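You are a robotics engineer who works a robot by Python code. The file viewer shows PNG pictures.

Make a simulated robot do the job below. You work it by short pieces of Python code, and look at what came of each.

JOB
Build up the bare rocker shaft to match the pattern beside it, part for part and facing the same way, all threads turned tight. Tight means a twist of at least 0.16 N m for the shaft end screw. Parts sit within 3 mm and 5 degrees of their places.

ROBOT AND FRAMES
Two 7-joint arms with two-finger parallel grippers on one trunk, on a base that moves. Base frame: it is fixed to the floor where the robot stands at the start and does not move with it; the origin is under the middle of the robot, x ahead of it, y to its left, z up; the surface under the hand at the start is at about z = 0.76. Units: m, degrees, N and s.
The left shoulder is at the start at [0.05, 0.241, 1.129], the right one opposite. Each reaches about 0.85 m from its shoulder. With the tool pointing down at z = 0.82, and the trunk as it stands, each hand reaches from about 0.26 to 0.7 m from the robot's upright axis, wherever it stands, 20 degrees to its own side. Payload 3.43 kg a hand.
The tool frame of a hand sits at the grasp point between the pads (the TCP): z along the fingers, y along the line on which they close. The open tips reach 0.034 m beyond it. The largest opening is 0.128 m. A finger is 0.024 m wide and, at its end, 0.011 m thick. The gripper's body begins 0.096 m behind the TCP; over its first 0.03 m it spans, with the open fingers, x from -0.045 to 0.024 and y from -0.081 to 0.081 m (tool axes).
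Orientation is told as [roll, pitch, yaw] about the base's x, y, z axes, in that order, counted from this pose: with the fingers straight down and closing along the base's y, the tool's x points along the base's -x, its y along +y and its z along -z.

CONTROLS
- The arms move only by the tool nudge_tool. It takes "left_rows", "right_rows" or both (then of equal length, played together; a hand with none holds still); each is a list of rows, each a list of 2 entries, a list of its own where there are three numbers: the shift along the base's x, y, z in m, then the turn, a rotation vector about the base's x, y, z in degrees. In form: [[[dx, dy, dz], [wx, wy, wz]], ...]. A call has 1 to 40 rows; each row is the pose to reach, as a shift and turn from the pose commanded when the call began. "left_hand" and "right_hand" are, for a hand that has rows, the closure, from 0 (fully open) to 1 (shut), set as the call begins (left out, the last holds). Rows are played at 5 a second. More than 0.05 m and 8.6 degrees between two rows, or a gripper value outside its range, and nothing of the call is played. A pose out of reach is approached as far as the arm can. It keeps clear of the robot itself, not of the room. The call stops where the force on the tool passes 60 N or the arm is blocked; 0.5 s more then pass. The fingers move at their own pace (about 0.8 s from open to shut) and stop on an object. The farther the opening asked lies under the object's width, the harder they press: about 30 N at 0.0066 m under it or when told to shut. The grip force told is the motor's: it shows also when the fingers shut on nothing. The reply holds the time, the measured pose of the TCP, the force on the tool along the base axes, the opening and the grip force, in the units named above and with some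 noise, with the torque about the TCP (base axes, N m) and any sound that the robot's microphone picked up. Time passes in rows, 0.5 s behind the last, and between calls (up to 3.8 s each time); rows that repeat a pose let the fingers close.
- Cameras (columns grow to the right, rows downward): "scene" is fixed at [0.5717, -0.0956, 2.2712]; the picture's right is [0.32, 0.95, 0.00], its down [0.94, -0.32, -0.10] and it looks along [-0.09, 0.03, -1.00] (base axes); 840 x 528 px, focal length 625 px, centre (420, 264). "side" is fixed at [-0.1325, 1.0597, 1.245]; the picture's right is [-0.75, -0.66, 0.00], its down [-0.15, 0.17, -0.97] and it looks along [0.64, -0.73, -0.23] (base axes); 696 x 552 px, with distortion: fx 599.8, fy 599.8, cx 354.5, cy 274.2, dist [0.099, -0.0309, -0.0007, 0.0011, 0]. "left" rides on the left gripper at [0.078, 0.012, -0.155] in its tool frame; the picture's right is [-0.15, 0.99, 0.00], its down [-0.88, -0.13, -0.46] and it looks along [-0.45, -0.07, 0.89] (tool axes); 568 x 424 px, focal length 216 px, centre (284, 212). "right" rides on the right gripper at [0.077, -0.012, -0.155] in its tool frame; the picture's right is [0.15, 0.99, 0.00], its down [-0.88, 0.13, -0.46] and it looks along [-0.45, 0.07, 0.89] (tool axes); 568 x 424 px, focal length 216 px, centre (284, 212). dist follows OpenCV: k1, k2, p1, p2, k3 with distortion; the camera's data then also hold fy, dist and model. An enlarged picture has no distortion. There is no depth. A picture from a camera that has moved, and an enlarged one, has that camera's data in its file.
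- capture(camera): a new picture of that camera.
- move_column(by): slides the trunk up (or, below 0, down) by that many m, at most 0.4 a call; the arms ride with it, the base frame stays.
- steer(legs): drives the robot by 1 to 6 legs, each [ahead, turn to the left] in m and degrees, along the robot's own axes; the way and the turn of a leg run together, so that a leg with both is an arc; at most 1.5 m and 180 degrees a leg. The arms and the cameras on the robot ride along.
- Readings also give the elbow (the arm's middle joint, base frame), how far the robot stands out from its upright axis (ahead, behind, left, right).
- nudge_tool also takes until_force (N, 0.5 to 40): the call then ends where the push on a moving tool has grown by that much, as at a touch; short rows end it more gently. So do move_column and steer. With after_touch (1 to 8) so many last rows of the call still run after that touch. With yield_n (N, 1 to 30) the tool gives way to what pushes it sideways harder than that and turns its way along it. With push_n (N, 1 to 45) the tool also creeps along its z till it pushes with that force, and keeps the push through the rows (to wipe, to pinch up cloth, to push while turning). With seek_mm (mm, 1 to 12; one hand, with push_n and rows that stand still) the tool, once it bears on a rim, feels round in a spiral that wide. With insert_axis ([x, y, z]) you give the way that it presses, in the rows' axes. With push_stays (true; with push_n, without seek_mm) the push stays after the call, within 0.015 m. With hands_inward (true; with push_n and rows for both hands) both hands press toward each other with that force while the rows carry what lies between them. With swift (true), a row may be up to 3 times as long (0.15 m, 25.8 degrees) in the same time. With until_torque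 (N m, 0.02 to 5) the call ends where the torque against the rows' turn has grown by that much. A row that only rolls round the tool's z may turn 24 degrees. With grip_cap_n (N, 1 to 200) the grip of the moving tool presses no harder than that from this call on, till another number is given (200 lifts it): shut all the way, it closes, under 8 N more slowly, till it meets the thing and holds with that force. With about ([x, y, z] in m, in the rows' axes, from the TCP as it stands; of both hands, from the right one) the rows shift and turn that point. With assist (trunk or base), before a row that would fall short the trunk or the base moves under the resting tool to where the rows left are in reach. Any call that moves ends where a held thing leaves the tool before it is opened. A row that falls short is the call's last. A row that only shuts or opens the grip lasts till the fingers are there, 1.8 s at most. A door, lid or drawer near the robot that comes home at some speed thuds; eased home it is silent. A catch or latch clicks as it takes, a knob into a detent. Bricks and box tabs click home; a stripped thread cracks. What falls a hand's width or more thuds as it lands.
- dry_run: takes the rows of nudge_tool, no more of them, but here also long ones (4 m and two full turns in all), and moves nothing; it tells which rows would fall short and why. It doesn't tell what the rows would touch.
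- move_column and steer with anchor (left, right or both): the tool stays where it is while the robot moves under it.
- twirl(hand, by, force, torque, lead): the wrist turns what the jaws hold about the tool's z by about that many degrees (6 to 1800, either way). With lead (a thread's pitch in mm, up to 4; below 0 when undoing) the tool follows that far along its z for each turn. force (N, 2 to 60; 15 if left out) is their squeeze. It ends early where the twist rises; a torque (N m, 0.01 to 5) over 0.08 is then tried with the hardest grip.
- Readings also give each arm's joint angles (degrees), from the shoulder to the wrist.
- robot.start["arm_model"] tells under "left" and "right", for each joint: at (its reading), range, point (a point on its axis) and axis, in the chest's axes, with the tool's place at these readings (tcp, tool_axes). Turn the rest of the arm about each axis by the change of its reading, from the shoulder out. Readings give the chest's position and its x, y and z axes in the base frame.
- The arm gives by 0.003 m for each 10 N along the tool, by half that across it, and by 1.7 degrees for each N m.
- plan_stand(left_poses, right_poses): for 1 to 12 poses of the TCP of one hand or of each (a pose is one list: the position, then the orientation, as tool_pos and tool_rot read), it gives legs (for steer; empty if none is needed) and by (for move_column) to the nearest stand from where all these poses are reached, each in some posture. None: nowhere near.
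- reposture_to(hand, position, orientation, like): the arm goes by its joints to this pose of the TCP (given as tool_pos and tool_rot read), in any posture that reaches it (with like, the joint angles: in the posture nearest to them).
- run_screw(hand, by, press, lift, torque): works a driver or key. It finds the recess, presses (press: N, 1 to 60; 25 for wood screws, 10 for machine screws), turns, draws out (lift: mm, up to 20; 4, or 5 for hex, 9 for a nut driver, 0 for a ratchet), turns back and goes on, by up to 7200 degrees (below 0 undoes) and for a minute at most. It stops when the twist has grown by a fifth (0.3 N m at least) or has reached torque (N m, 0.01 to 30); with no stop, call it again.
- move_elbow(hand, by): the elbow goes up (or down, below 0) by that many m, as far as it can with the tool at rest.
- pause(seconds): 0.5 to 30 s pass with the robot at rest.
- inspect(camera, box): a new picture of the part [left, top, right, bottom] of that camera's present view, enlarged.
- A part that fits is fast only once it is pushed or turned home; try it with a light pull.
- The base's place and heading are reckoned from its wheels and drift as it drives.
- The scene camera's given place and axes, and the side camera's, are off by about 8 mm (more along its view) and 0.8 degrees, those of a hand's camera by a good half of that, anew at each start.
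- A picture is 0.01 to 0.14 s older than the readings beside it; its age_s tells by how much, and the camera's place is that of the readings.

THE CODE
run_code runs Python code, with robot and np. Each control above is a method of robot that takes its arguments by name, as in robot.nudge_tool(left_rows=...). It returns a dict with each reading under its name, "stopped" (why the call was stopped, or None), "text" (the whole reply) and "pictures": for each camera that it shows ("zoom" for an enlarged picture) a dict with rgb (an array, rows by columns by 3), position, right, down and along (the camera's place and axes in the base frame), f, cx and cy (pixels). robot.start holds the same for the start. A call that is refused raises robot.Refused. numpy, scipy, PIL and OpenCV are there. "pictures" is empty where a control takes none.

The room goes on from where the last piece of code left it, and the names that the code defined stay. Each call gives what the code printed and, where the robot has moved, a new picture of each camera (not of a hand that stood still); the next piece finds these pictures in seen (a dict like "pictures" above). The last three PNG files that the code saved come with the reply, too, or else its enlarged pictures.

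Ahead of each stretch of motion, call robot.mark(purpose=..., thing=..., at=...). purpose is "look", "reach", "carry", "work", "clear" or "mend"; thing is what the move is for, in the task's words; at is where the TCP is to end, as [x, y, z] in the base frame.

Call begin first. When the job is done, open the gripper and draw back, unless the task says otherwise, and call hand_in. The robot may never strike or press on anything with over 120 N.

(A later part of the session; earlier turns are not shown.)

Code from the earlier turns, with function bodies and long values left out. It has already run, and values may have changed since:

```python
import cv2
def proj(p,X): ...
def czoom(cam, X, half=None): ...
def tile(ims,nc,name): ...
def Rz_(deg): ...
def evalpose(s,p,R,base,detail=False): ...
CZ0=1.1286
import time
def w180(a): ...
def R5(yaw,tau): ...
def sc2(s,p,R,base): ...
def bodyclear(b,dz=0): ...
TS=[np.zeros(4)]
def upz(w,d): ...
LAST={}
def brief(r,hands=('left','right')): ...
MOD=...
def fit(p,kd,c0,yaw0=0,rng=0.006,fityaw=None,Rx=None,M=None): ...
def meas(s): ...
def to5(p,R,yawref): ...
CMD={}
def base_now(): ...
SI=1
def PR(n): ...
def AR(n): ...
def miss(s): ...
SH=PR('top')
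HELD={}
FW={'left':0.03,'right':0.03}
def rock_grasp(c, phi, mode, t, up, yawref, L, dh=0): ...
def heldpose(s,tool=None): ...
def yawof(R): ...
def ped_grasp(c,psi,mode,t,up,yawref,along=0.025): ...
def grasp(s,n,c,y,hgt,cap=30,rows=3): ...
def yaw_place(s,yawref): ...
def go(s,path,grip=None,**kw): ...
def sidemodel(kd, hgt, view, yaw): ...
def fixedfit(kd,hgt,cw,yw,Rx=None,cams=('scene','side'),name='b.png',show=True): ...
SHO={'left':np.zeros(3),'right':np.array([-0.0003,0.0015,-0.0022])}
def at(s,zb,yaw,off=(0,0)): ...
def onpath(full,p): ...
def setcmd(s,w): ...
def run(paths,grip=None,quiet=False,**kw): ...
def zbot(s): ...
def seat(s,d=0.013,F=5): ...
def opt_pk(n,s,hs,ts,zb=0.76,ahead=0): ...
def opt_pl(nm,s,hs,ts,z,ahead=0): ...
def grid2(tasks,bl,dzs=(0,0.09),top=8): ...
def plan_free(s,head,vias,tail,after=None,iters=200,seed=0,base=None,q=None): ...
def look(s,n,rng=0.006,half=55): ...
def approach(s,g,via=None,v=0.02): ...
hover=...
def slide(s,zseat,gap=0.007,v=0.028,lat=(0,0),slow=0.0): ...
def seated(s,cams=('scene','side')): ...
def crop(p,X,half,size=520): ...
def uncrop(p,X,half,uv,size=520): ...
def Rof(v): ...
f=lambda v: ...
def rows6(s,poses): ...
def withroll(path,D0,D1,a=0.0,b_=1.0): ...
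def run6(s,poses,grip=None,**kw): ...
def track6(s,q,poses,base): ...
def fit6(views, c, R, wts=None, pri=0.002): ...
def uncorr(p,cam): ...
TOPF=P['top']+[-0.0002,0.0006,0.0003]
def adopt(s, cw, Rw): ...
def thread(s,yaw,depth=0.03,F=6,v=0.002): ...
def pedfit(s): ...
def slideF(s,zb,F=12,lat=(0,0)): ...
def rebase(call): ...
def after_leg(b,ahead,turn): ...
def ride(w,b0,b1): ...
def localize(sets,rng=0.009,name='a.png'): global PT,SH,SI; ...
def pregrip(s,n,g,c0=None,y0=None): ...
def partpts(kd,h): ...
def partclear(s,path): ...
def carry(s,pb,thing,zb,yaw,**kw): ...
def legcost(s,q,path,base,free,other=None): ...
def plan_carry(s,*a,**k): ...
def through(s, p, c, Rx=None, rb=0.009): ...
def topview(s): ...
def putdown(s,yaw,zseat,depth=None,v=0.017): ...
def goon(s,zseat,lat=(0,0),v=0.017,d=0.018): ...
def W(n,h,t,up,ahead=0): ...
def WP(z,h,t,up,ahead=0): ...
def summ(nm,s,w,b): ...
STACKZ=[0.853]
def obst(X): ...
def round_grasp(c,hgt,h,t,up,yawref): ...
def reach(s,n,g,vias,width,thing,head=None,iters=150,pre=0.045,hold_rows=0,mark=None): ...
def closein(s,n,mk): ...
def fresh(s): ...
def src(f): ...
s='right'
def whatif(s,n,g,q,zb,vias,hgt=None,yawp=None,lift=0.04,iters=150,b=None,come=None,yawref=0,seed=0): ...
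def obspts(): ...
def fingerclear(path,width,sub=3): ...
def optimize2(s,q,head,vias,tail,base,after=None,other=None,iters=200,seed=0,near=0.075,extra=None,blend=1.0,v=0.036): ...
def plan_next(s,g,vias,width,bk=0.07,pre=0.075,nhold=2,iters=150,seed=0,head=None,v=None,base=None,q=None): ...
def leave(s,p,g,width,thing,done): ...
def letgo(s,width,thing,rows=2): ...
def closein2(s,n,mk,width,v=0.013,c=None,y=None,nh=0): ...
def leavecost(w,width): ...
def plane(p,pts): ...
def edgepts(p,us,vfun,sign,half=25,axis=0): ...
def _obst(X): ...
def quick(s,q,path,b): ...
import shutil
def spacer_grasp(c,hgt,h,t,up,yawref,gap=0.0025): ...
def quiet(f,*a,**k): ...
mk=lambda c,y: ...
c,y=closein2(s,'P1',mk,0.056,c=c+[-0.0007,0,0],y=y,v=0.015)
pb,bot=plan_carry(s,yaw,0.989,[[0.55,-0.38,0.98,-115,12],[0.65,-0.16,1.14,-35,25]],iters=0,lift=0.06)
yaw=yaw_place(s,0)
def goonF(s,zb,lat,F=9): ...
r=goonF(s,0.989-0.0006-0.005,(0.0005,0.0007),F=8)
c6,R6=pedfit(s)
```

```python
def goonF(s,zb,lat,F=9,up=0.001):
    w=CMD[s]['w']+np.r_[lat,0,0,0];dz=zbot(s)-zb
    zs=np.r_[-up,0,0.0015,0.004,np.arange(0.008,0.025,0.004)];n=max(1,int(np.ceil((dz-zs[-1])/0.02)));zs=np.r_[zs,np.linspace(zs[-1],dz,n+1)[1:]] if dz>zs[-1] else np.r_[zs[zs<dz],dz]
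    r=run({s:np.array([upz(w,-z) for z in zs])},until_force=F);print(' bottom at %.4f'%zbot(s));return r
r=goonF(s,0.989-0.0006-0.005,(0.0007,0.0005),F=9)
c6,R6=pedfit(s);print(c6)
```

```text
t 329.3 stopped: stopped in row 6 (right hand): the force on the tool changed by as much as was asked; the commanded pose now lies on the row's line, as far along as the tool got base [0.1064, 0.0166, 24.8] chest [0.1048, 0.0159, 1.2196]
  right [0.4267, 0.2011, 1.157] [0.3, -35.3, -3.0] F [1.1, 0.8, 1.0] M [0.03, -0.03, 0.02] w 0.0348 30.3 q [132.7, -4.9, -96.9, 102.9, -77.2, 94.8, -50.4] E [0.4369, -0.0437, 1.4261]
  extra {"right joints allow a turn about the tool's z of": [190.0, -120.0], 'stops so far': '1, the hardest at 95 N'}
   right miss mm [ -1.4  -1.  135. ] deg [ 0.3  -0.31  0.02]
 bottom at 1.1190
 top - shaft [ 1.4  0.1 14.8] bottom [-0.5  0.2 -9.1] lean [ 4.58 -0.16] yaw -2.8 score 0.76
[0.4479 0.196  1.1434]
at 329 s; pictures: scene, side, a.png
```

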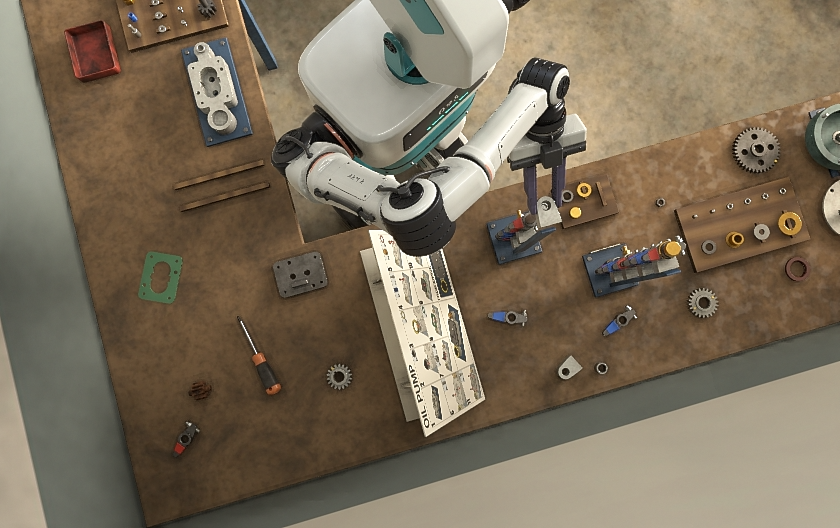

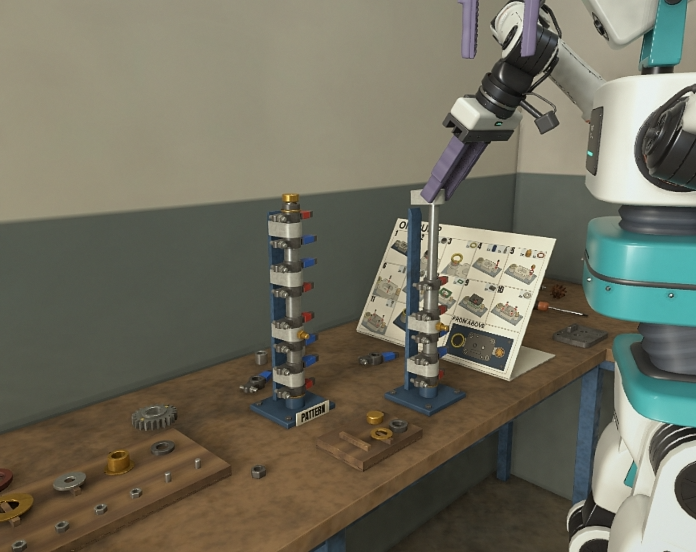

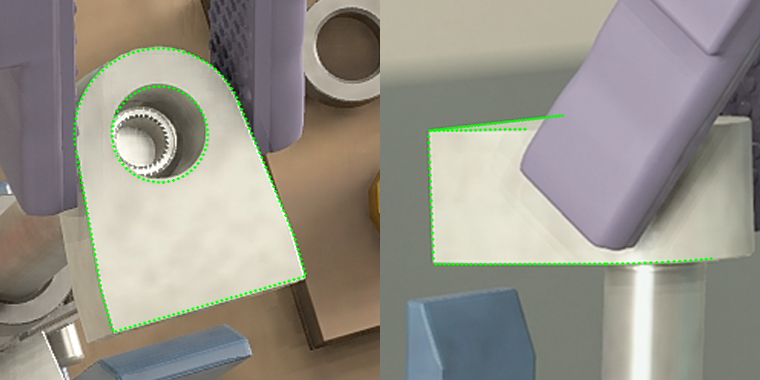

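```python
def adopt2(s,cw,Rw):
    t,R=meas(s);H=HELD[s];T=TS[SI];Rr=Rz_(-np.degrees(T[3]))@Rw
    H['Rl']=R.T@Rr;Ru=Rz_(yawof(Rr))@H['Rl'].T;w=to5(t,Ru,0);H['tau']=w[4];H['dyaw']=w180(w[3]-yawof(Rr))
    H['cl']=R.T@(SH+SHO[s]+(cw-TOPF)@Rz_(np.degrees(T[3]))-t);print(' tau %.2f dyaw %.2f'%(H['tau'],H['dyaw']),'cl',(H['cl']*1000).round(1))
print(HELD[s]['cl'],HELD[s]['tau'],miss(s)*1000)
adopt2(s,c6,R6);m=miss(s);m[2]=0
w=CMD[s]['w'].copy();w1=at(s,SH[2]-0.005,w[3]+m[3],off=(0.0003,-0.0001))-m;w1[4]-=0.3
print(w,w1)
robot.mark(purpose='mend',thing='pedestal',at=w1[:3].round(4).tolist())
r=run({s:np.array([w+(w1-w)*k for k in(0.3,0.65,1,1)])})
c6,R6=pedfit(s);print(miss(s)*1000)
```

```text
[-0.0068 -0.      0.0238] 35.22773150023739 [ -0.6763  -0.5211  -1.2162  18.3816 293.0596]
 tau 39.96 dyaw -0.27 cl [-6.9 -0.1 22.7]
[ 0.4278  0.2003  1.1596 -2.9059 35.0843] [ 0.4256  0.2001  1.161  -2.9059 39.3683]
t 330.3 stopped: None base [0.1063, 0.0166, 24.8] chest [0.1048, 0.0161, 1.2198]
  right [0.4245, 0.1992, 1.1572] [0.2, -39.3, -2.8] F [-2.0, -0.5, -0.9] M [-0.02, 0.06, -0.01] w 0.0348 30.3 q [134.2, -7.0, -97.5, 103.9, -78.4, 95.7, -48.3] E [0.4268, -0.039, 1.4301]
  extra {"right joints allow a turn about the tool's z of": [180.0, -120.0], 'stops so far': '1, the hardest at 95 N'}
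   right miss mm [-1.4  0.  -2.3] deg [0.16 0.04 0.21]
 top - shaft [-0.2 -0.8 16.8] bottom [-0.5 -0.8 -7.2] lean [0.63 0.13] yaw -2.6 score 0.79
[ -1.3759   0.0159  -2.3409 213.3344 -49.0226]
at 330 s; pictures: scene, right, side, a.png
```

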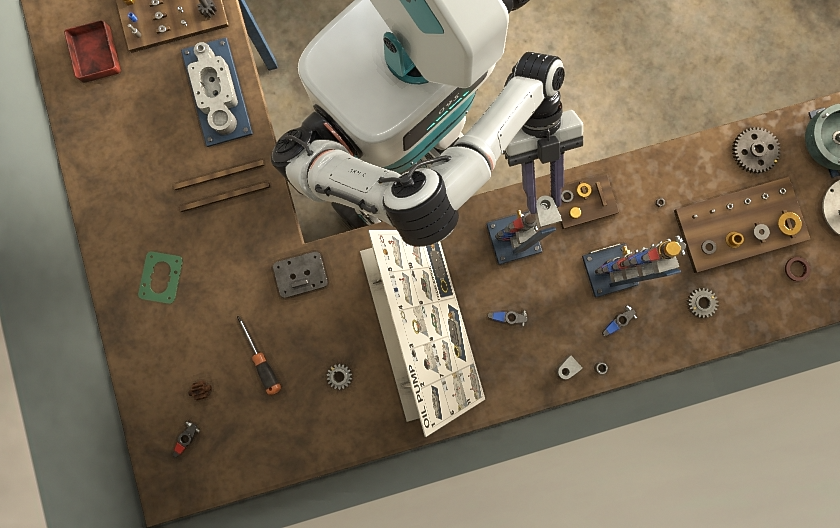

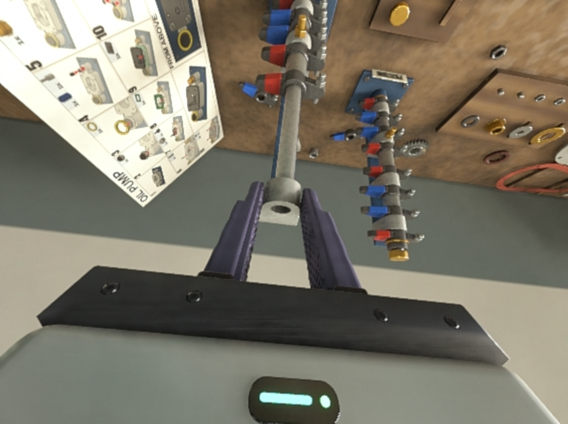

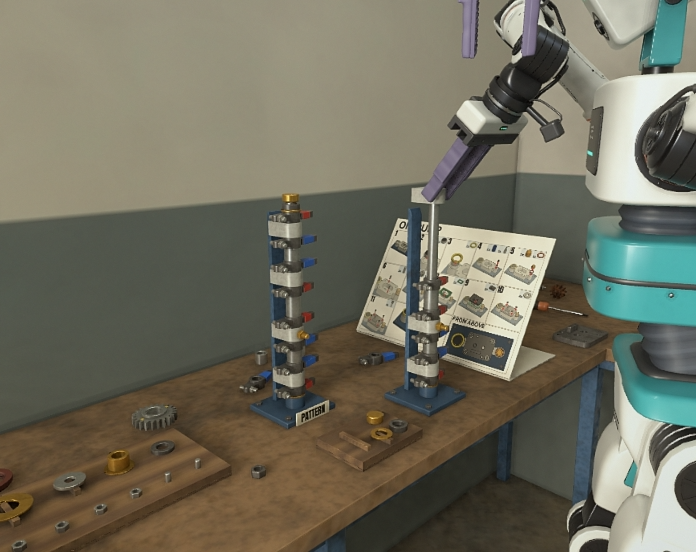

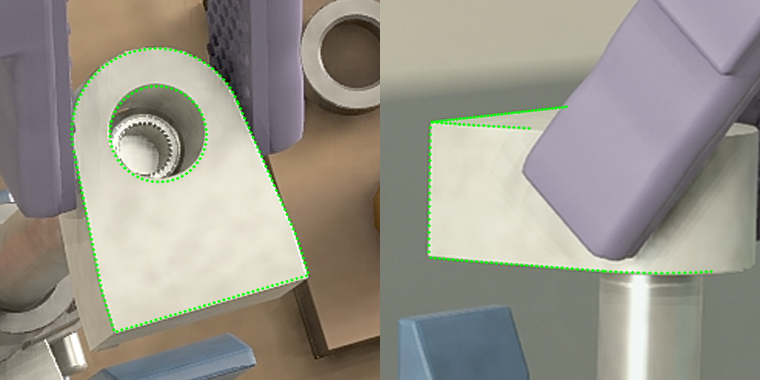

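```python
r=robot.pause(seconds=0.6);brief(r,('right',));print(r['right_mean force'])
qa=czoom('scene',TOPF+[0,0,0.01]);print(qa['rgb'].shape)
def ring(r_,n=90,z=0):
    a=np.linspace(0,2*np.pi,n,endpoint=False);return np.c_[r_*np.cos(a),r_*np.sin(a),np.full(n,z)]
def drawpts(p,sets,cen,half,size=760,gam=0.8):
    im=(255*(p['rgb']/255.)**gam).astype(np.uint8);c=np.array(proj(p,cen));k=size/(2*half)
    Mx=np.array([[k,0,size/2-k*c[0]+0.5*k-0.5],[0,k,size/2-k*c[1]+0.5*k-0.5]]);out=cv2.warpAffine(im,Mx,(size,size),flags=cv2.INTER_CUBIC)
    for j,X in enumerate(sets):
        for x,y in (proj(p,X)-c)*k+size/2-0.5: cv2.circle(out,(int(x*16),int(y*16)),20,[(0,255,0),(255,0,255),(0,255,255),(255,0,0)][j%4],-1,cv2.LINE_AA,4)
    return out
im1=drawpts(qa,[c6+ring(0.0093),TOPF+ring(0.005),TOPF+ring(0.007),TOPF+ring(0.009,z=-0.002)],TOPF+[0,0,0.008],42)
qb=czoom('side',TOPF)
im2=drawpts(qb,[c6+R6@[0,0,-0.024]+ring(0.017),TOPF+ring(0.009,z=-0.010),TOPF+ring(0.009,z=-0.02)],TOPF+[0,0,-0.01],75)
tile([im1,im2],2,'a.png')
```

```text
t 330.9 stopped: None base [0.1063, 0.0166, 24.8] chest [0.1049, 0.016, 1.2198]
  right [0.4245, 0.1992, 1.1573] [0.2, -39.2, -2.8] F [0.3, -0.1, -1.0] M [0.03, 0.03, 0.01] w 0.0348 29.9 q [134.1, -7.0, -97.5, 103.9, -78.4, 95.7, -48.3] E [0.4268, -0.039, 1.4301]
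  extra {'stops so far': '1, the hardest at 95 N'}
[0.23, 0.27, -0.89]
(528, 840, 3)
at 331 s; pictures: scene, side, a.png
```

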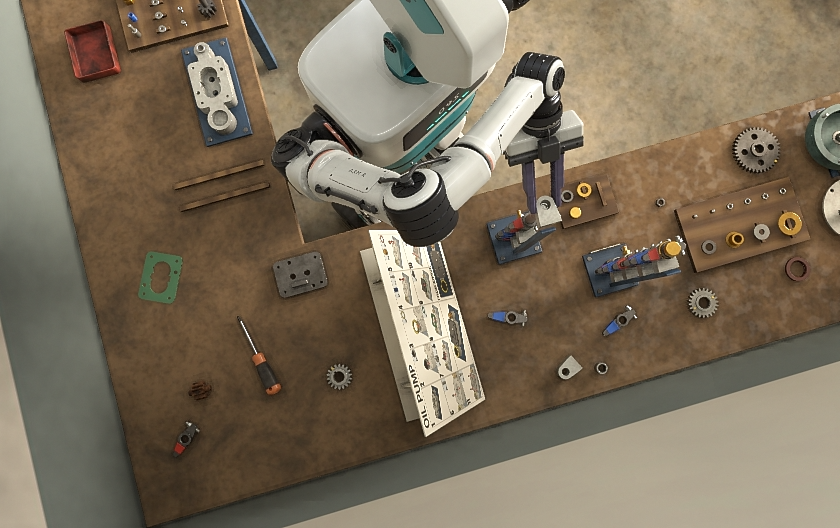

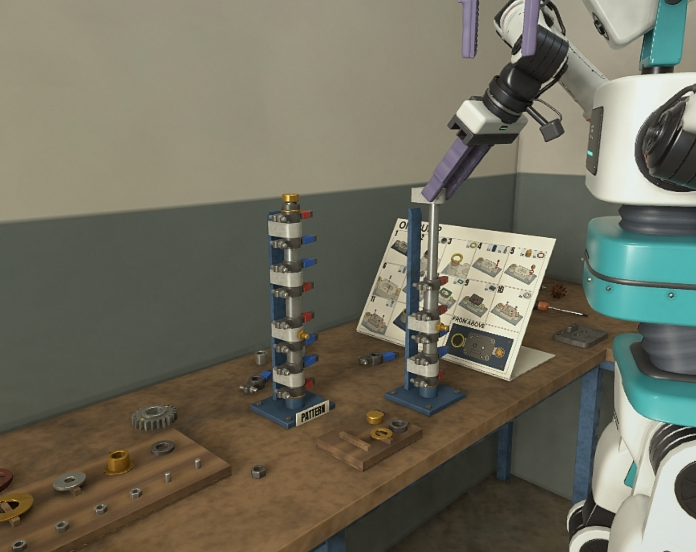

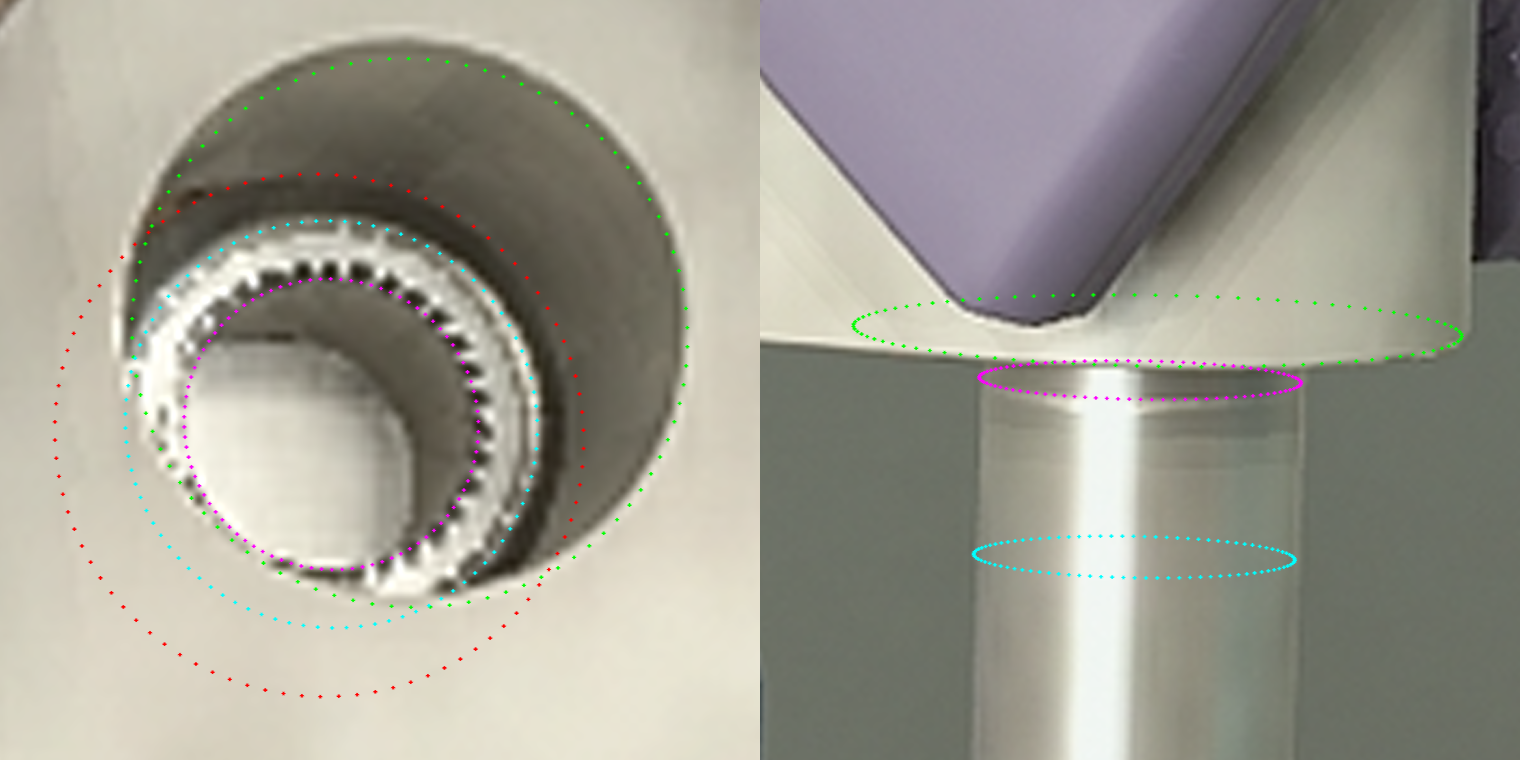

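```python
def borefit(z_top,guess,r_=0.00942):
    q=czoom('scene',np.r_[TOPF[:2],z_top]);a=np.linspace(0,2*np.pi,90,endpoint=False);M=MOD['P']
    Mb=M[np.abs(np.hypot(M[:,0],M[:,1])-0.0093)<0.0008].copy();Mb[:,:2]*=r_/np.hypot(Mb[:,0],Mb[:,1])[:,None]
    c,_,sc=fit(q,'S',np.r_[guess[:2],z_top],0,0.002,M=Mb);print(' bore - shaft',((c-TOPF)*1000).round(2),'score %.2f'%sc);return c
cb=borefit(c6[2],c6)
d=(TOPF-cb)[:2]+[0.0002,0];print(d)
w=CMD[s]['w']+np.r_[d,0,0,0]
robot.mark(purpose='carry',thing='pedestal',at=at(s,0.989,w[3])[:3].round(4).tolist())
r=run({s:np.array([upz(w,-z) for z in np.r_[0,0,0.001,0.0025,0.004,0.006,0.009,0.013,0.017,0.021,0.025]])},until_force=4.5)
c6,R6=pedfit(s)
```

```text
bore - shaft [-0.77 -0.68 16.76] score 0.77
[0.001  0.0007]
t 332.8 stopped: stopped in row 7 (right hand): the force on the tool changed by as much as was asked; the commanded pose now lies on the row's line, as far along as the tool got base [0.1064, 0.0166, 24.8] chest [0.1051, 0.0159, 1.2197]
  right [0.427, 0.2009, 1.1557] [0.2, -39.6, -2.8] F [1.1, -1.5, -1.0] M [-0.02, -0.04, 0.02] w 0.0347 29.7 q [133.9, -7.4, -97.9, 103.8, -78.8, 95.6, -48.0] E [0.4268, -0.0342, 1.4267]
  extra {"right joints allow a turn about the tool's z of": [180.0, -120.0], 'stops so far': '1, the hardest at 95 N'}
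   right miss mm [-0.6  0.  18.9] deg [ 0.1  -0.2   0.16]
 top - shaft [ 1.8  0.2 14.5] bottom [ 0.3  0.1 -9.4] lean [3.59 0.03] yaw -2.8 score 0.78
at 333 s; pictures: scene, side, a.png
```

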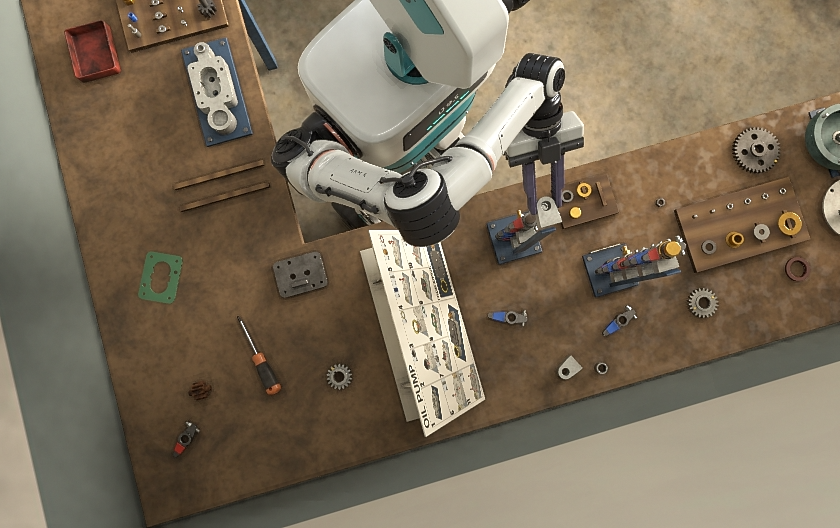

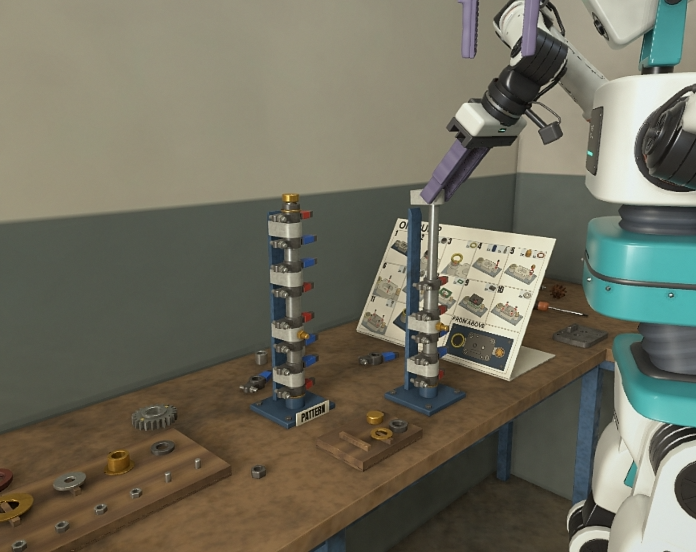

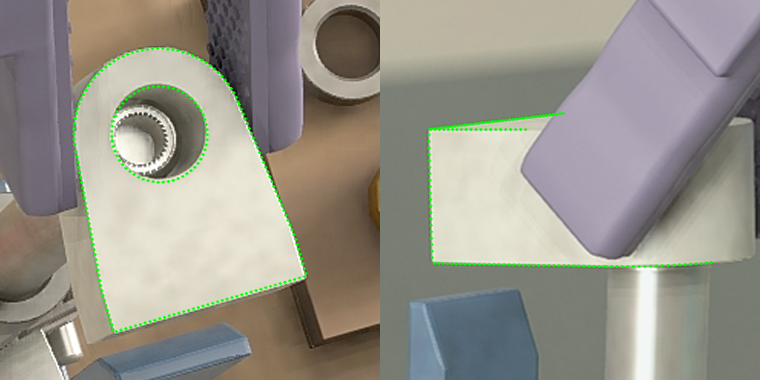

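```python
cb=borefit(c6[2],c6);print('bottom',((cb+R6@[0,0,-0.024]-TOPF)*1000).round(2))
adopt2(s,c6,R6);w=CMD[s]['w'].copy()
t_,R_=meas(s);cH,RH=heldpose(s,(t_,R_));pv=cH+RH@[0,0,-0.022]-t_   # pivot relative to the TCP
def turned(w,dt,dz):
    Rr=R5(w[3],w[4]+dt)@R5(w[3],w[4]).T;o=w.copy();o[4]+=dt;o[:3]+=pv-Rr@pv;o[2]-=dz;return o
lean=np.degrees(R6[0,2])-0.4
rows=np.array([turned(w,lean*k,z/1000) for z,k in((0.6,0),(1.2,0),(1.8,0),(2.4,0),(3.0,0),(3.6,0),(4.4,0.2),(5.4,0.5),(6.6,0.8),(8,1),(10,1),(13,1),(17,1),(21,1),(25,1))]);print(rows.round(4)[[0,5,9,-1]])
r=run({s:rows},until_force=4.5)
c6,R6=pedfit(s)
```

```text
bore - shaft [ 1.16  0.14 14.52] score 0.76
bottom [-0.34  0.13 -9.43]
 tau 43.15 dyaw -0.19 cl [-8.5 -1.1 21.8]
[[ 0.4266  0.2008  1.1543 -2.9059 39.3683]
 [ 0.4266  0.2008  1.1513 -2.9059 39.3683]
 [ 0.4248  0.2009  1.1458 -2.9059 42.5569]
 [ 0.4248  0.2009  1.1288 -2.9059 42.5569]]
t 336.2 stopped: None base [0.1064, 0.0166, 24.8] chest [0.1051, 0.0161, 1.2198]
  right [0.425, 0.2013, 1.1284] [0.5, -42.6, -3.0] F [2.8, -0.1, -1.3] M [-0.02, 0.02, -0.03] w 0.0347 29.6 q [132.9, -10.5, -100.7, 106.3, -81.7, 94.3, -42.8] E [0.4223, -0.0184, 1.4217]
  extra {"right joints allow a turn about the tool's z of": [200.0, -130.0], 'stops so far': '1, the hardest at 95 N'}
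   right miss mm [-0.2  0.4  0.5] deg [0.38 0.05 0.17]
 top - shaft [  0.3  -0.3 -10.6] bottom [  0.5  -0.2 -34.6] lean [-0.46 -0.14] yaw -2.8 score 0.74
at 336 s; pictures: scene, right, side, a.png
```

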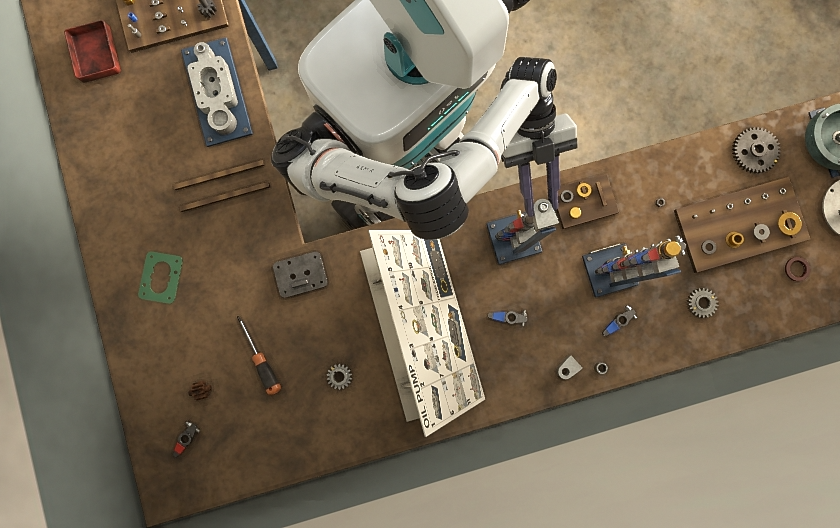

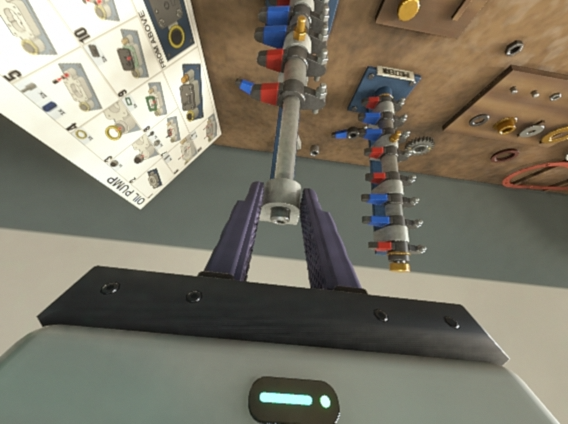

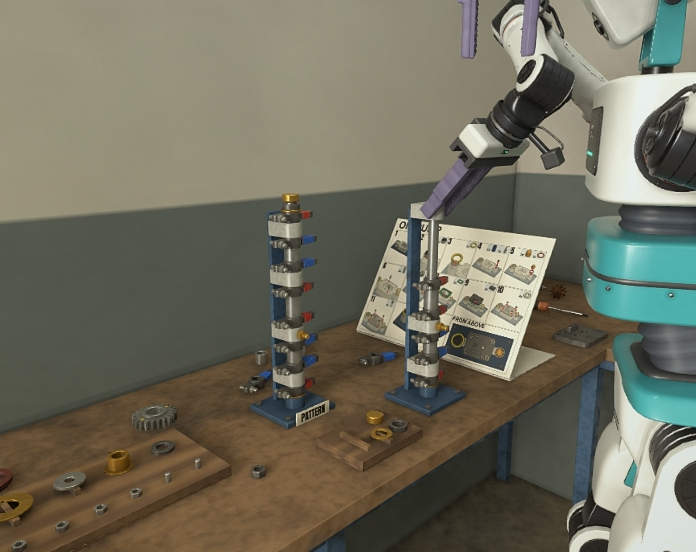

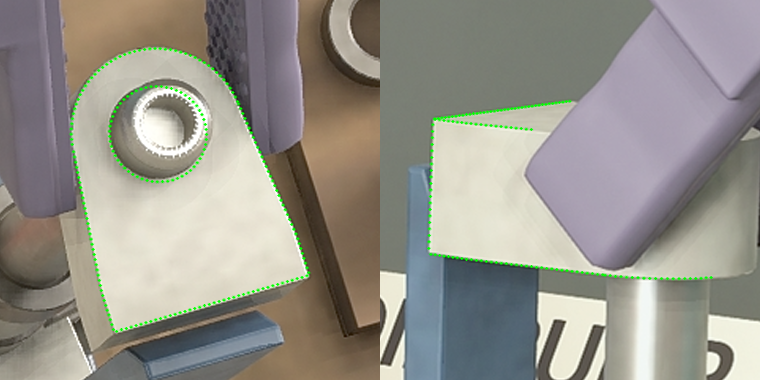

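```python
r=slideF(s,0.989-0.0006-0.006,F=8,lat=(0.0003,0))
c6,R6=pedfit(s);print(c6)
```

```text
t 341.5 stopped: stopped in row 6 (right hand): the force on the tool changed by as much as was asked; the commanded pose now lies on the row's line, as far along as the tool got base [0.1063, 0.0166, 24.8] chest [0.1048, 0.0159, 1.2197]
  right [0.4247, 0.2003, 1.0232] [0.7, -43.2, -3.1] F [0.0, -0.1, 0.1] M [-0.01, -0.03, -0.03] w 0.0347 30.1 q [116.4, -16.0, -108.5, 108.1, -95.9, 94.9, -31.6] E [0.4462, 0.0197, 1.3451]
  extra {"right joints allow a turn about the tool's z of": [210.0, 0.0], 'stops so far': '1, the hardest at 95 N'}
   right miss mm [-0.5  1.2  7.3] deg [ 0.43 -0.68 -0.  ]
 bottom at 0.9894
 top - shaft [   0.4   -0.  -116.4] bottom [   0.1    0.1 -140.4] lean [ 0.66 -0.26] yaw -2.4 score 0.52
[0.4469 0.1958 1.0122]
at 341 s; pictures: scene, right, side, a.png
```

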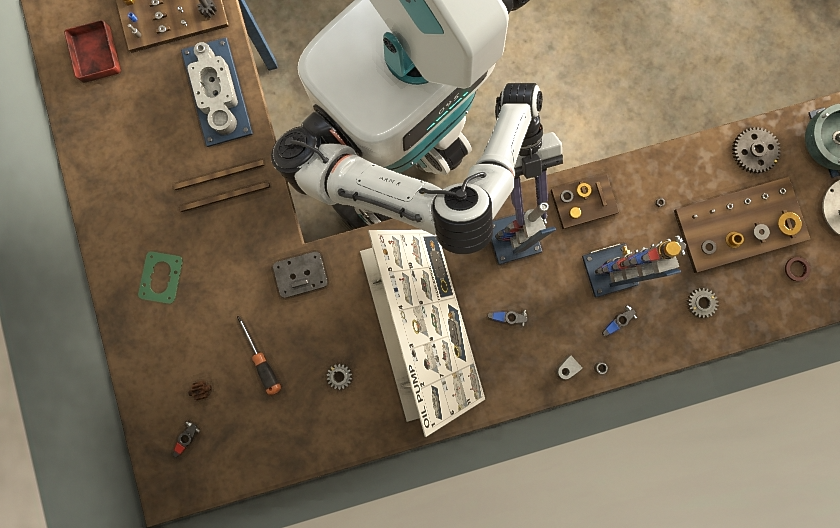

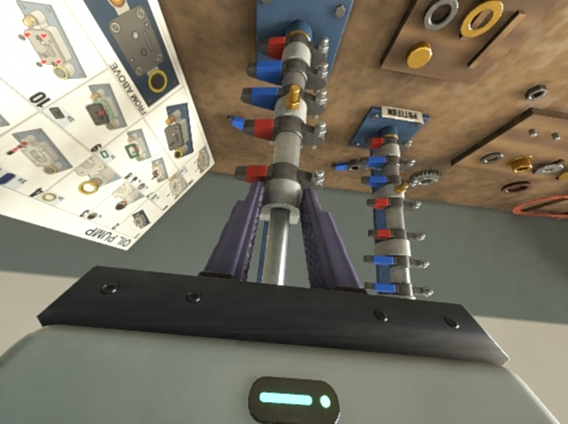

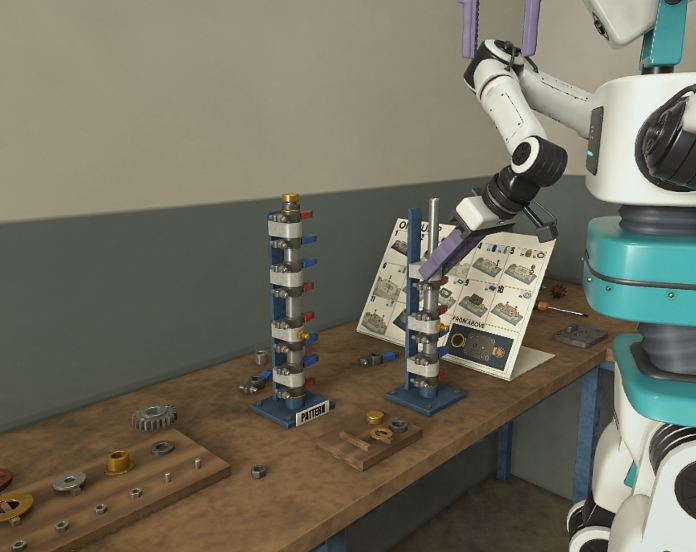

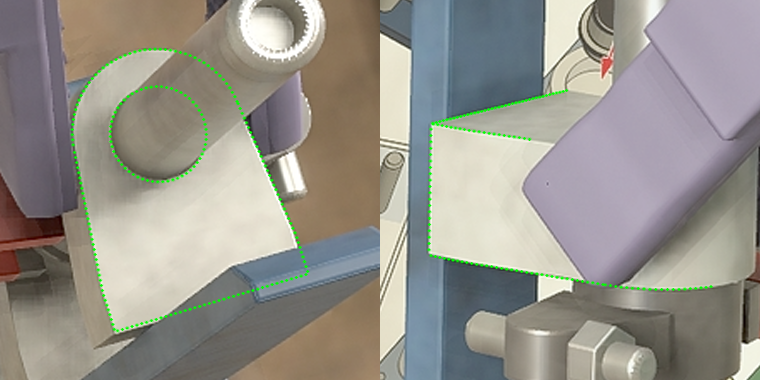

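```python
STACKZ[0]=1.013
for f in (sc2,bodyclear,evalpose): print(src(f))
print(LAST['trunk travel left (down, up)'],LAST['stands out'],CZ0)
print(LAST['left_tool_pos'],LAST['left_joint angles'],LAST['left_elbow'])
```

```text
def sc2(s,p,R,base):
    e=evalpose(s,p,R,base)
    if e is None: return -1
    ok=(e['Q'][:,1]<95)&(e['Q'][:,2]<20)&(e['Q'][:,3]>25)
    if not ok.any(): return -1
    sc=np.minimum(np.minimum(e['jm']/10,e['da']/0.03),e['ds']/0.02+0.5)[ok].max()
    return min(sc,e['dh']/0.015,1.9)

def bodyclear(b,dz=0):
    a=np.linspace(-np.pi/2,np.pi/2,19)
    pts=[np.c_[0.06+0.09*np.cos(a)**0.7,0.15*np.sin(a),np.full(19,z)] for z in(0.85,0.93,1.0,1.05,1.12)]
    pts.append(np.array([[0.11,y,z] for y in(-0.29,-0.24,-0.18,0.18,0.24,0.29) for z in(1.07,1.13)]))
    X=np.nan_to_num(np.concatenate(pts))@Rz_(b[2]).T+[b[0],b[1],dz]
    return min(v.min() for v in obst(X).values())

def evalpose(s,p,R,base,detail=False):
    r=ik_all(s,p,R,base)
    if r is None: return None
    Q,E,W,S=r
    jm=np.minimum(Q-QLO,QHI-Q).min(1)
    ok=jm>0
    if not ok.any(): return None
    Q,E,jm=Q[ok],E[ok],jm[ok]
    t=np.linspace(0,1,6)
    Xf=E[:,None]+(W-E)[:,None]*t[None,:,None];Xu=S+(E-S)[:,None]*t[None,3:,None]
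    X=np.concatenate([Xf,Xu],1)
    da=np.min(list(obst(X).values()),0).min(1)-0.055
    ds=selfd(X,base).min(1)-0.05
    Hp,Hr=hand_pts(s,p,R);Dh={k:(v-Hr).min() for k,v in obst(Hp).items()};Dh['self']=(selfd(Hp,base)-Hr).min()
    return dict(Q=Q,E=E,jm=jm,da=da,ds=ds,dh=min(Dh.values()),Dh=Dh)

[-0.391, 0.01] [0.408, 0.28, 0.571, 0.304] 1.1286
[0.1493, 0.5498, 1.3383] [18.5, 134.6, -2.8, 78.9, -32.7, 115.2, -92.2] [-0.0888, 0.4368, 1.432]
at 341 s; pictures: none, as the robot has not moved
```

```python
def sc3(s,w,base):
    e=evalpose(s,w[:3],R5(w[3],w[4]),base)
    if e is None: return -1
    Q=e['Q'];ok=(Q[:,2]<-20)&(Q[:,3]>22)&(Q[:,5]>0)&(Q[:,4]<30)
    if not ok.any(): return -1
    return min(np.minimum(np.minimum(e['jm']/10,e['da']/0.03),e['ds']/0.02+0.5)[ok].max(),e['dh']/0.015,1.9)
def pl(z,h,t,up): return [WP(zz,h,t,up) for zz in(z,1.142)]
def opts():
    T={}
    T['B1']=[('e%d%s'%(t,'u'*up),[rock_grasp(PR('B1'),AR('B1'),90,t,up,0,0.056)]+pl(1.013,-2.7,t,up)) for t in(0,10) for up in(0,1)]+[('h%d%s'%(t,'u'*up),[rock_grasp(PR('B1'),AR('B1'),180,t,up,0,0.056)]+pl(1.013,87.3,t,up)) for t in(10,25) for up in(0,1)]
    T['S2']=[('%d_%d%s'%(h,t,'u'*up),[round_grasp(PR('S2'),0.022,h,t,up,0)]+pl(1.031,hp,t,up)) for h,hp in((5,20),(30,35),(50,50)) for t in(35,45) for up in(0,)]
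    T['B3']=[('h%d%s'%(t,'u'*up),[rock_grasp(PR('B3'),AR('B3'),180,t,up,0,0.056)]+pl(1.053,87.3,t,up)) for t in(20,30,40) for up in(0,1)]+[('e%d%s'%(t,'u'*up),[rock_grasp(PR('B3'),AR('B3'),90,t,up,0,0.056)]+pl(1.053,-2.7,t,up)) for t in(0,8) for up in(0,1)]
    T['P2f']=[('%d%s'%(t,'u'*up),[ped_grasp(PR('P2'),AR('P2'),180,t,up,0,along=0.003)]) for t in(25,32) for up in(0,1)]
    T['P2pl']=[('%d%s'%(t,'u'*up),pl(1.071,177.3,t,up)) for t in(25,) for up in(0,1)]
    T['P2len']=[('%d%s'%(t,'u'*up),[ped_grasp(PR('P2'),AR('P2'),-90,t,up,0,along=0.009)]) for t in(20,35) for up in(0,1)]
    T['R3']=[('%d%s'%(t,'u'*up),[rock_grasp(PR('R3'),AR('R3'),0,t,up,0,0.047)]+pl(1.095,-92.7,t,up)) for t in(20,27,34) for up in(0,1)]
    return T
T_=opts();t0=time.time();out=[]
for x_ in(0.106,0.15,0.19):
  for y_ in(0.016,0.07,0.13):
    for h_ in(12,25,38):
        bb=(x_,y_,h_,1.22);row=[]
        for k,v in T_.items():
            sc=[min(sc3(s,w_,bb) for w_ in ws) for nm,ws in v];i=int(np.argmax(sc));row.append('%s %s %.1f'%(k,v[i][0],sc[i]))
        print(bb[:3],'body %.3f'%bodyclear(bb,1.22-CZ0),' | '.join(row))
print(time.time()-t0)
```

```text
(0.106, 0.016, 12) body 0.115 B1 h25u 1.5 | S2 5_35 -1.0 | B3 h20 -1.0 | P2f 25 -1.0 | P2pl 25 1.4 | P2len 20 -1.0 | R3 20 -1.0
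(0.106, 0.016, 25) body 0.107 B1 h25u 1.4 | S2 5_35 -1.0 | B3 h20 -1.0 | P2f 25 -1.0 | P2pl 25 1.9 | P2len 35 1.9 | R3 20 1.1
(0.106, 0.016, 38) body 0.104 B1 h10 1.3 | S2 30_35 0.8 | B3 h20 -1.0 | P2f 25 -1.0 | P2pl 25 1.9 | P2len 20 1.9 | R3 27 1.3
(0.106, 0.07, 12) body 0.128 B1 h25u 1.4 | S2 5_35 -1.0 | B3 h20 -1.0 | P2f 25 -1.0 | P2pl 25 1.9 | P2len 35 1.9 | R3 20 -1.0
(0.106, 0.07, 25) body 0.124 B1 h25u 1.4 | S2 30_35 0.6 | B3 h20 -1.0 | P2f 25 -1.0 | P2pl 25 1.9 | P2len 20 1.9 | R3 34 0.5
(0.106, 0.07, 38) body 0.127 B1 h10 1.3 | S2 5_35 0.3 | B3 h20 -1.0 | P2f 25 -1.0 | P2pl 25 1.9 | P2len 20 1.9 | R3 34 1.1
(0.106, 0.13, 12) body 0.153 B1 h25u 1.5 | S2 5_35 -1.0 | B3 h20 -1.0 | P2f 25 -1.0 | P2pl 25 1.9 | P2len 35 1.9 | R3 20 -1.0
(0.106, 0.13, 25) body 0.144 B1 h10u 1.2 | S2 5_35 -0.7 | B3 h20 -1.0 | P2f 25 -1.0 | P2pl 25 1.9 | P2len 20 1.9 | R3 20 -1.0
(0.106, 0.13, 38) body 0.150 B1 e0 1.1 | S2 5_45 -1.0 | B3 e8u -0.6 | P2f 25u 1.7 | P2pl 25 1.9 | P2len 20 1.9 | R3 20 -1.0
(0.15, 0.016, 12) body 0.072 B1 h25u 1.3 | S2 30_35 -1.0 | B3 h20 -1.0 | P2f 25 -1.0 | P2pl 25 1.7 | P2len 35 1.3 | R3 20 -1.0
(0.15, 0.016, 25) body 0.064 B1 h25u 1.5 | S2 50_35 0.6 | B3 h20 -1.0 | P2f 25 -1.0 | P2pl 25 1.9 | P2len 20 1.9 | R3 20 1.1
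(0.15, 0.016, 38) body 0.064 B1 h10 1.3 | S2 5_35 0.2 | B3 h20 -1.0 | P2f 25 -1.0 | P2pl 25 1.9 | P2len 20 1.9 | R3 27 1.5
(0.15, 0.07, 12) body 0.088 B1 h25u 1.4 | S2 50_35 -1.0 | B3 h20 -1.0 | P2f 25 -1.0 | P2pl 25 1.9 | P2len 35 1.9 | R3 27 0.3
(0.15, 0.07, 25) body 0.085 B1 h10 1.3 | S2 50_35 -1.0 | B3 h20 -1.0 | P2f 25 -1.0 | P2pl 25 1.9 | P2len 20 1.9 | R3 34 0.7
(0.15, 0.07, 38) body 0.093 B1 e10u 1.2 | S2 30_45 -1.0 | B3 h20 0.4 | P2f 25u 1.8 | P2pl 25 1.9 | P2len 20 1.9 | R3 27 1.1
(0.15, 0.13, 12) body 0.118 B1 h10u 1.2 | S2 50_35 -1.0 | B3 h20 -1.0 | P2f 25 -1.0 | P2pl 25 1.9 | P2len 20 1.9 | R3 20 -1.0
(0.15, 0.13, 25) body 0.116 B1 e10u 1.2 | S2 30_45 -1.0 | B3 h20 -1.0 | P2f 25 -1.0 | P2pl 25 1.9 | P2len 20 1.9 | R3 20 -1.0
(0.15, 0.13, 38) body 0.107 B1 e0 0.7 | S2 5_45 -1.0 | B3 e0u 0.4 | P2f 25u 1.8 | P2pl 25 1.9 | P2len 20 1.9 | R3 20 -1.0
(0.19, 0.016, 12) body 0.034 B1 h25u 1.4 | S2 50_35 -1.6 | B3 h20 -1.0 | P2f 25 -1.0 | P2pl 25 1.8 | P2len 35 1.6 | R3 20 -1.0
(0.19, 0.016, 25) body 0.027 B1 h25u 1.3 | S2 50_35 -1.3 | B3 h20 -1.0 | P2f 25 -1.0 | P2pl 25 1.9 | P2len 20 1.9 | R3 20 1.1
(0.19, 0.016, 38) body 0.031 B1 h10 1.3 | S2 50_35 -1.8 | B3 h30 0.2 | P2f 25 -1.0 | P2pl 25 1.9 | P2len 20 1.9 | R3 20u 1.5
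(0.19, 0.07, 12) body 0.054 B1 h25u 1.4 | S2 50_35 -2.3 | B3 h20 -1.0 | P2f 25 -1.0 | P2pl 25 1.9 | P2len 20 1.9 | R3 20 0.9
(0.19, 0.07, 25) body 0.056 B1 h10 1.3 | S2 50_45 -1.0 | B3 h20 -1.0 | P2f 25 -1.0 | P2pl 25 1.9 | P2len 20 1.9 | R3 27 1.3
(0.19, 0.07, 38) body 0.067 B1 e10u 1.2 | S2 50_45 -1.0 | B3 e0u 0.4 | P2f 25u 1.8 | P2pl 25 1.9 | P2len 20 1.9 | R3 27u 1.4
(0.19, 0.13, 12) body 0.083 B1 h10 1.3 | S2 30_45 -1.0 | B3 h20 -1.0 | P2f 25 -1.0 | P2pl 25 1.9 | P2len 20 1.9 | R3 34 0.6
(0.19, 0.13, 25) body 0.077 B1 e10u 1.2 | S2 30_45 -1.0 | B3 h20 0.1 | P2f 25u 1.8 | P2pl 25 1.9 | P2len 20 1.9 | R3 34 1.4
(0.19, 0.13, 38) body 0.068 B1 e0u 0.4 | S2 30_35 -1.0 | B3 e0u 0.7 | P2f 25u 1.8 | P2pl 25 1.5 | P2len 20 1.9 | R3 20 -1.0
5.536308526992798
at 341 s; pictures: none, as the robot has not moved
```

```python
def opts():
    T={}
    T['S2']=[('%d_%d>%d'%(h,t,hp),[round_grasp(PR('S2'),0.022,h,t,0,0)]+pl(1.031,hp,t,0)) for h,t in((20,25),(30,35)) for hp in(0,50,100)]
    T['B3']=[('h%d%s%+d'%(t,'u'*up,dh),[rock_grasp(PR('B3'),AR('B3'),180,t,up,0,0.056,dh=dh)]+pl(1.053,87.3+dh,t,up)) for t in(20,30) for up in(0,1) for dh in(0,-12)]
    T['P2']=[('%d%s'%(t,'u'*up),[ped_grasp(PR('P2'),AR('P2'),180,t,up,0,along=0.003)]+pl(1.071,177.3,t,up)) for t in(25,) for up in(1,)]
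    T['R3']=[('%d%s'%(t,'u'*up),[rock_grasp(PR('R3'),AR('R3'),0,t,up,0,0.047)]+pl(1.095,-92.7,t,up)) for t in(20,27,34) for up in(0,)]
    return T
T_=opts();t0=time.time();out=[]
for x_ in(0.13,0.16,0.19,0.21):
  for y_ in(0.04,0.08,0.12,0.16):
    for h_ in(22,30,38,46):
      for z_ in(1.15,1.22):
        bb=(x_,y_,h_,z_);row=[];S_=[]
        bc=bodyclear(bb,z_-CZ0)
        if bc<0.03: continue
        for k,v in T_.items():
            sc=[min(sc3(s,w_,bb) for w_ in ws) for nm,ws in v];i=int(np.argmax(sc));row.append('%s %s %.1f'%(k,v[i][0],sc[i]));S_.append(sc[i])
        out.append((min(S_[:3])+0.25*np.clip(S_[3],0,1),bb,bc,row))
out.sort(key=lambda a:-a[0])
for o in out[:22]: print(o[1],'body %.3f'%o[2],' | '.join(o[3]))
print(time.time()-t0)
```

```text
(0.16, 0.04, 38, 1.15) body 0.050 S2 20_25>0 1.5 | B3 h20u+0 1.5 | P2 25u 1.8 | R3 20 1.2
(0.16, 0.08, 30, 1.15) body 0.064 S2 20_25>100 1.1 | B3 h20u+0 1.5 | P2 25u 1.8 | R3 20 1.3
(0.13, 0.04, 46, 1.15) body 0.077 S2 20_25>0 1.6 | B3 h20u+0 1.1 | P2 25u 1.8 | R3 27 0.5
(0.13, 0.08, 38, 1.15) body 0.077 S2 20_25>0 1.5 | B3 h20u+0 1.1 | P2 25u 1.8 | R3 34 0.4
(0.16, 0.04, 46, 1.15) body 0.054 S2 20_25>0 1.6 | B3 h20+0 0.9 | P2 25u 1.8 | R3 27 0.6
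(0.13, 0.12, 30, 1.15) body 0.079 S2 20_25>100 0.9 | B3 h20u+0 1.2 | P2 25u 1.8 | R3 34 0.6
(0.19, 0.08, 30, 1.15) body 0.042 S2 20_25>100 0.8 | B3 h20u+0 1.2 | P2 25u 1.8 | R3 20 1.4
(0.19, 0.12, 22, 1.15) body 0.063 S2 20_25>100 0.7 | B3 h20u+0 1.1 | P2 25u 1.8 | R3 27 1.0
(0.21, 0.12, 22, 1.15) body 0.049 S2 20_25>100 0.5 | B3 h20+0 0.7 | P2 25u 1.8 | R3 27 0.9
(0.13, 0.08, 46, 1.15) body 0.099 S2 20_25>0 1.2 | B3 h20+0 0.6 | P2 25u 1.8 | R3 34 0.5
(0.16, 0.12, 30, 1.15) body 0.080 S2 20_25>100 0.5 | B3 h20+0 0.9 | P2 25u 1.8 | R3 34 0.7
(0.16, 0.16, 22, 1.15) body 0.084 S2 20_25>100 0.6 | B3 h20+0 0.9 | P2 25u 1.8 | R3 20 -1.0
(0.16, 0.08, 38, 1.15) body 0.069 S2 20_25>100 0.4 | B3 h20+0 0.9 | P2 25u 1.8 | R3 34 0.5
(0.19, 0.04, 38, 1.22) body 0.048 S2 20_25>100 0.3 | B3 h20u+0 0.7 | P2 25u 1.8 | R3 27 1.3
(0.19, 0.04, 46, 1.15) body 0.032 S2 20_25>0 0.3 | B3 h20+0 0.8 | P2 25u 1.8 | R3 27 0.6
(0.16, 0.04, 46, 1.22) body 0.076 S2 20_25>0 1.5 | B3 h20+0 0.2 | P2 25u 1.8 | R3 34 1.0
(0.19, 0.08, 30, 1.22) body 0.067 S2 20_25>100 0.2 | B3 h20+0 0.5 | P2 25u 1.8 | R3 20 1.6
(0.13, 0.16, 30, 1.15) body 0.107 S2 20_25>100 0.4 | B3 h20+0 0.7 | P2 25u 1.8 | R3 20 -1.0
(0.21, 0.04, 38, 1.22) body 0.034 S2 20_25>100 0.1 | B3 h20u-12 0.6 | P2 25u 1.8 | R3 27 1.3
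(0.19, 0.16, 22, 1.15) body 0.074 S2 20_25>100 0.2 | B3 h20+0 0.6 | P2 25u 1.8 | R3 34 0.7
(0.19, 0.08, 38, 1.15) body 0.048 S2 20_25>100 0.2 | B3 h20+0 0.7 | P2 25u 1.8 | R3 34 0.6
(0.19, 0.12, 30, 1.15) body 0.068 S2 20_25>100 0.2 | B3 h20+0 0.6 | P2 25u 1.8 | R3 34 0.6
15.685197353363037
at 341 s; pictures: none, as the robot has not moved
```

```python
b=base_now();b2=after_leg(b,0.064,11.5);b2=(b2[0],b2[1],b2[2],1.15);print(b2)
for bb in(b,b2):
    for mode,hp in((90,-2.7),(180,87.3)):
        for t in(0,10,20,28):
            for up in(0,1):
                ws=[rock_grasp(PR('B1'),AR('B1'),mode,t,up,0,0.056)]+pl(1.013,hp,t,up)
                es=[evalpose(s,w_[:3],R5(*w_[3:]),bb) for w_ in ws]
                print(mode,t,up,[round(float(sc3(s,w_,bb)),1) for w_ in ws],[(min(e['Dh'],key=e['Dh'].get),round(float(e['dh']),3)) for e in es[:2] if e])
```

```text
(np.float64(0.1598005354476434), np.float64(0.04841474613295087), np.float64(36.34036715634075), 1.15)
90 0 0 [1.9, 1.1, 1.9] [('post', 0.034), ('shaft', 0.017)]
90 0 1 [1.9, 1.1, 1.9] [('post', 0.073), ('shaft', 0.017)]
90 10 0 [0.4, 1.3, 1.9] [('post', 0.006), ('shaft', 0.02)]
90 10 1 [1.8, 1.2, 1.9] [('post', 0.045), ('shaft', 0.018)]
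90 20 0 [-1.2, 1.4, 1.9] [('post', -0.019), ('shaft', 0.022)]
90 20 1 [0.4, 1.7, 1.9] [('post', 0.01), ('shaft', 0.025)]
90 28 0 [-2.4, 1.8, 1.9] [('post', -0.036), ('shaft', 0.027)]
90 28 1 [-1.5, 1.9, 1.9] [('post', -0.022), ('shaft', 0.035)]
180 0 0 [0.4, 1.1, 1.2] [('post', 0.073), ('shaft', 0.017)]
180 0 1 [1.9, 1.1, 1.9] [('post', 0.068), ('shaft', 0.017)]
180 10 0 [1.1, 1.3, 1.7] [('board', 0.059), ('shaft', 0.02)]
180 10 1 [1.9, 1.2, 1.9] [('post', 0.064), ('shaft', 0.018)]
180 20 0 [1.8, 1.4, 1.9] [('board', 0.027), ('shaft', 0.022)]
180 20 1 [1.8, 1.7, 1.9] [('board', 0.062), ('shaft', 0.025)]
180 28 0 [0.1, 1.8, 1.9] [('board', 0.001), ('shaft', 0.027)]
180 28 1 [1.1, 1.9, 1.9] [('board', 0.039), ('shaft', 0.035)]
90 0 0 [1.9, 1.1, 1.9] [('post', 0.034), ('shaft', 0.017)]
90 0 1 [1.9, 1.1, 1.9] [('post', 0.073), ('shaft', 0.017)]
90 10 0 [0.4, 1.3, 1.9] [('post', 0.006), ('shaft', 0.02)]
90 10 1 [1.8, 1.2, 1.9] [('post', 0.045), ('shaft', 0.018)]
90 20 0 [-1.2, 1.4, 1.8] [('post', -0.019), ('shaft', 0.022)]
90 20 1 [0.4, 1.7, 1.8] [('post', 0.01), ('shaft', 0.025)]
90 28 0 [-2.4, 1.1, 1.4] [('post', -0.036), ('self', 0.016)]
90 28 1 [-1.5, 1.9, 1.7] [('post', -0.022), ('shaft', 0.035)]
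180 0 0 [1.9, 1.1, 1.9] [('post', 0.073), ('shaft', 0.017)]
180 0 1 [1.9, 1.1, 1.9] [('post', 0.068), ('shaft', 0.017)]
180 10 0 [1.8, 1.3, 1.9] [('board', 0.059), ('shaft', 0.02)]
180 10 1 [1.8, 1.2, 1.9] [('post', 0.064), ('shaft', 0.018)]
180 20 0 [1.2, 1.1, 1.9] [('board', 0.027), ('shaft', 0.022)]
180 20 1 [1.2, 1.1, 1.9] [('board', 0.062), ('shaft', 0.025)]
180 28 0 [0.1, 0.4, 1.9] [('board', 0.001), ('shaft', 0.027)]
180 28 1 [0.6, 0.4, 1.9] [('board', 0.039), ('shaft', 0.035)]
at 341 s; pictures: none, as the robot has not moved
```

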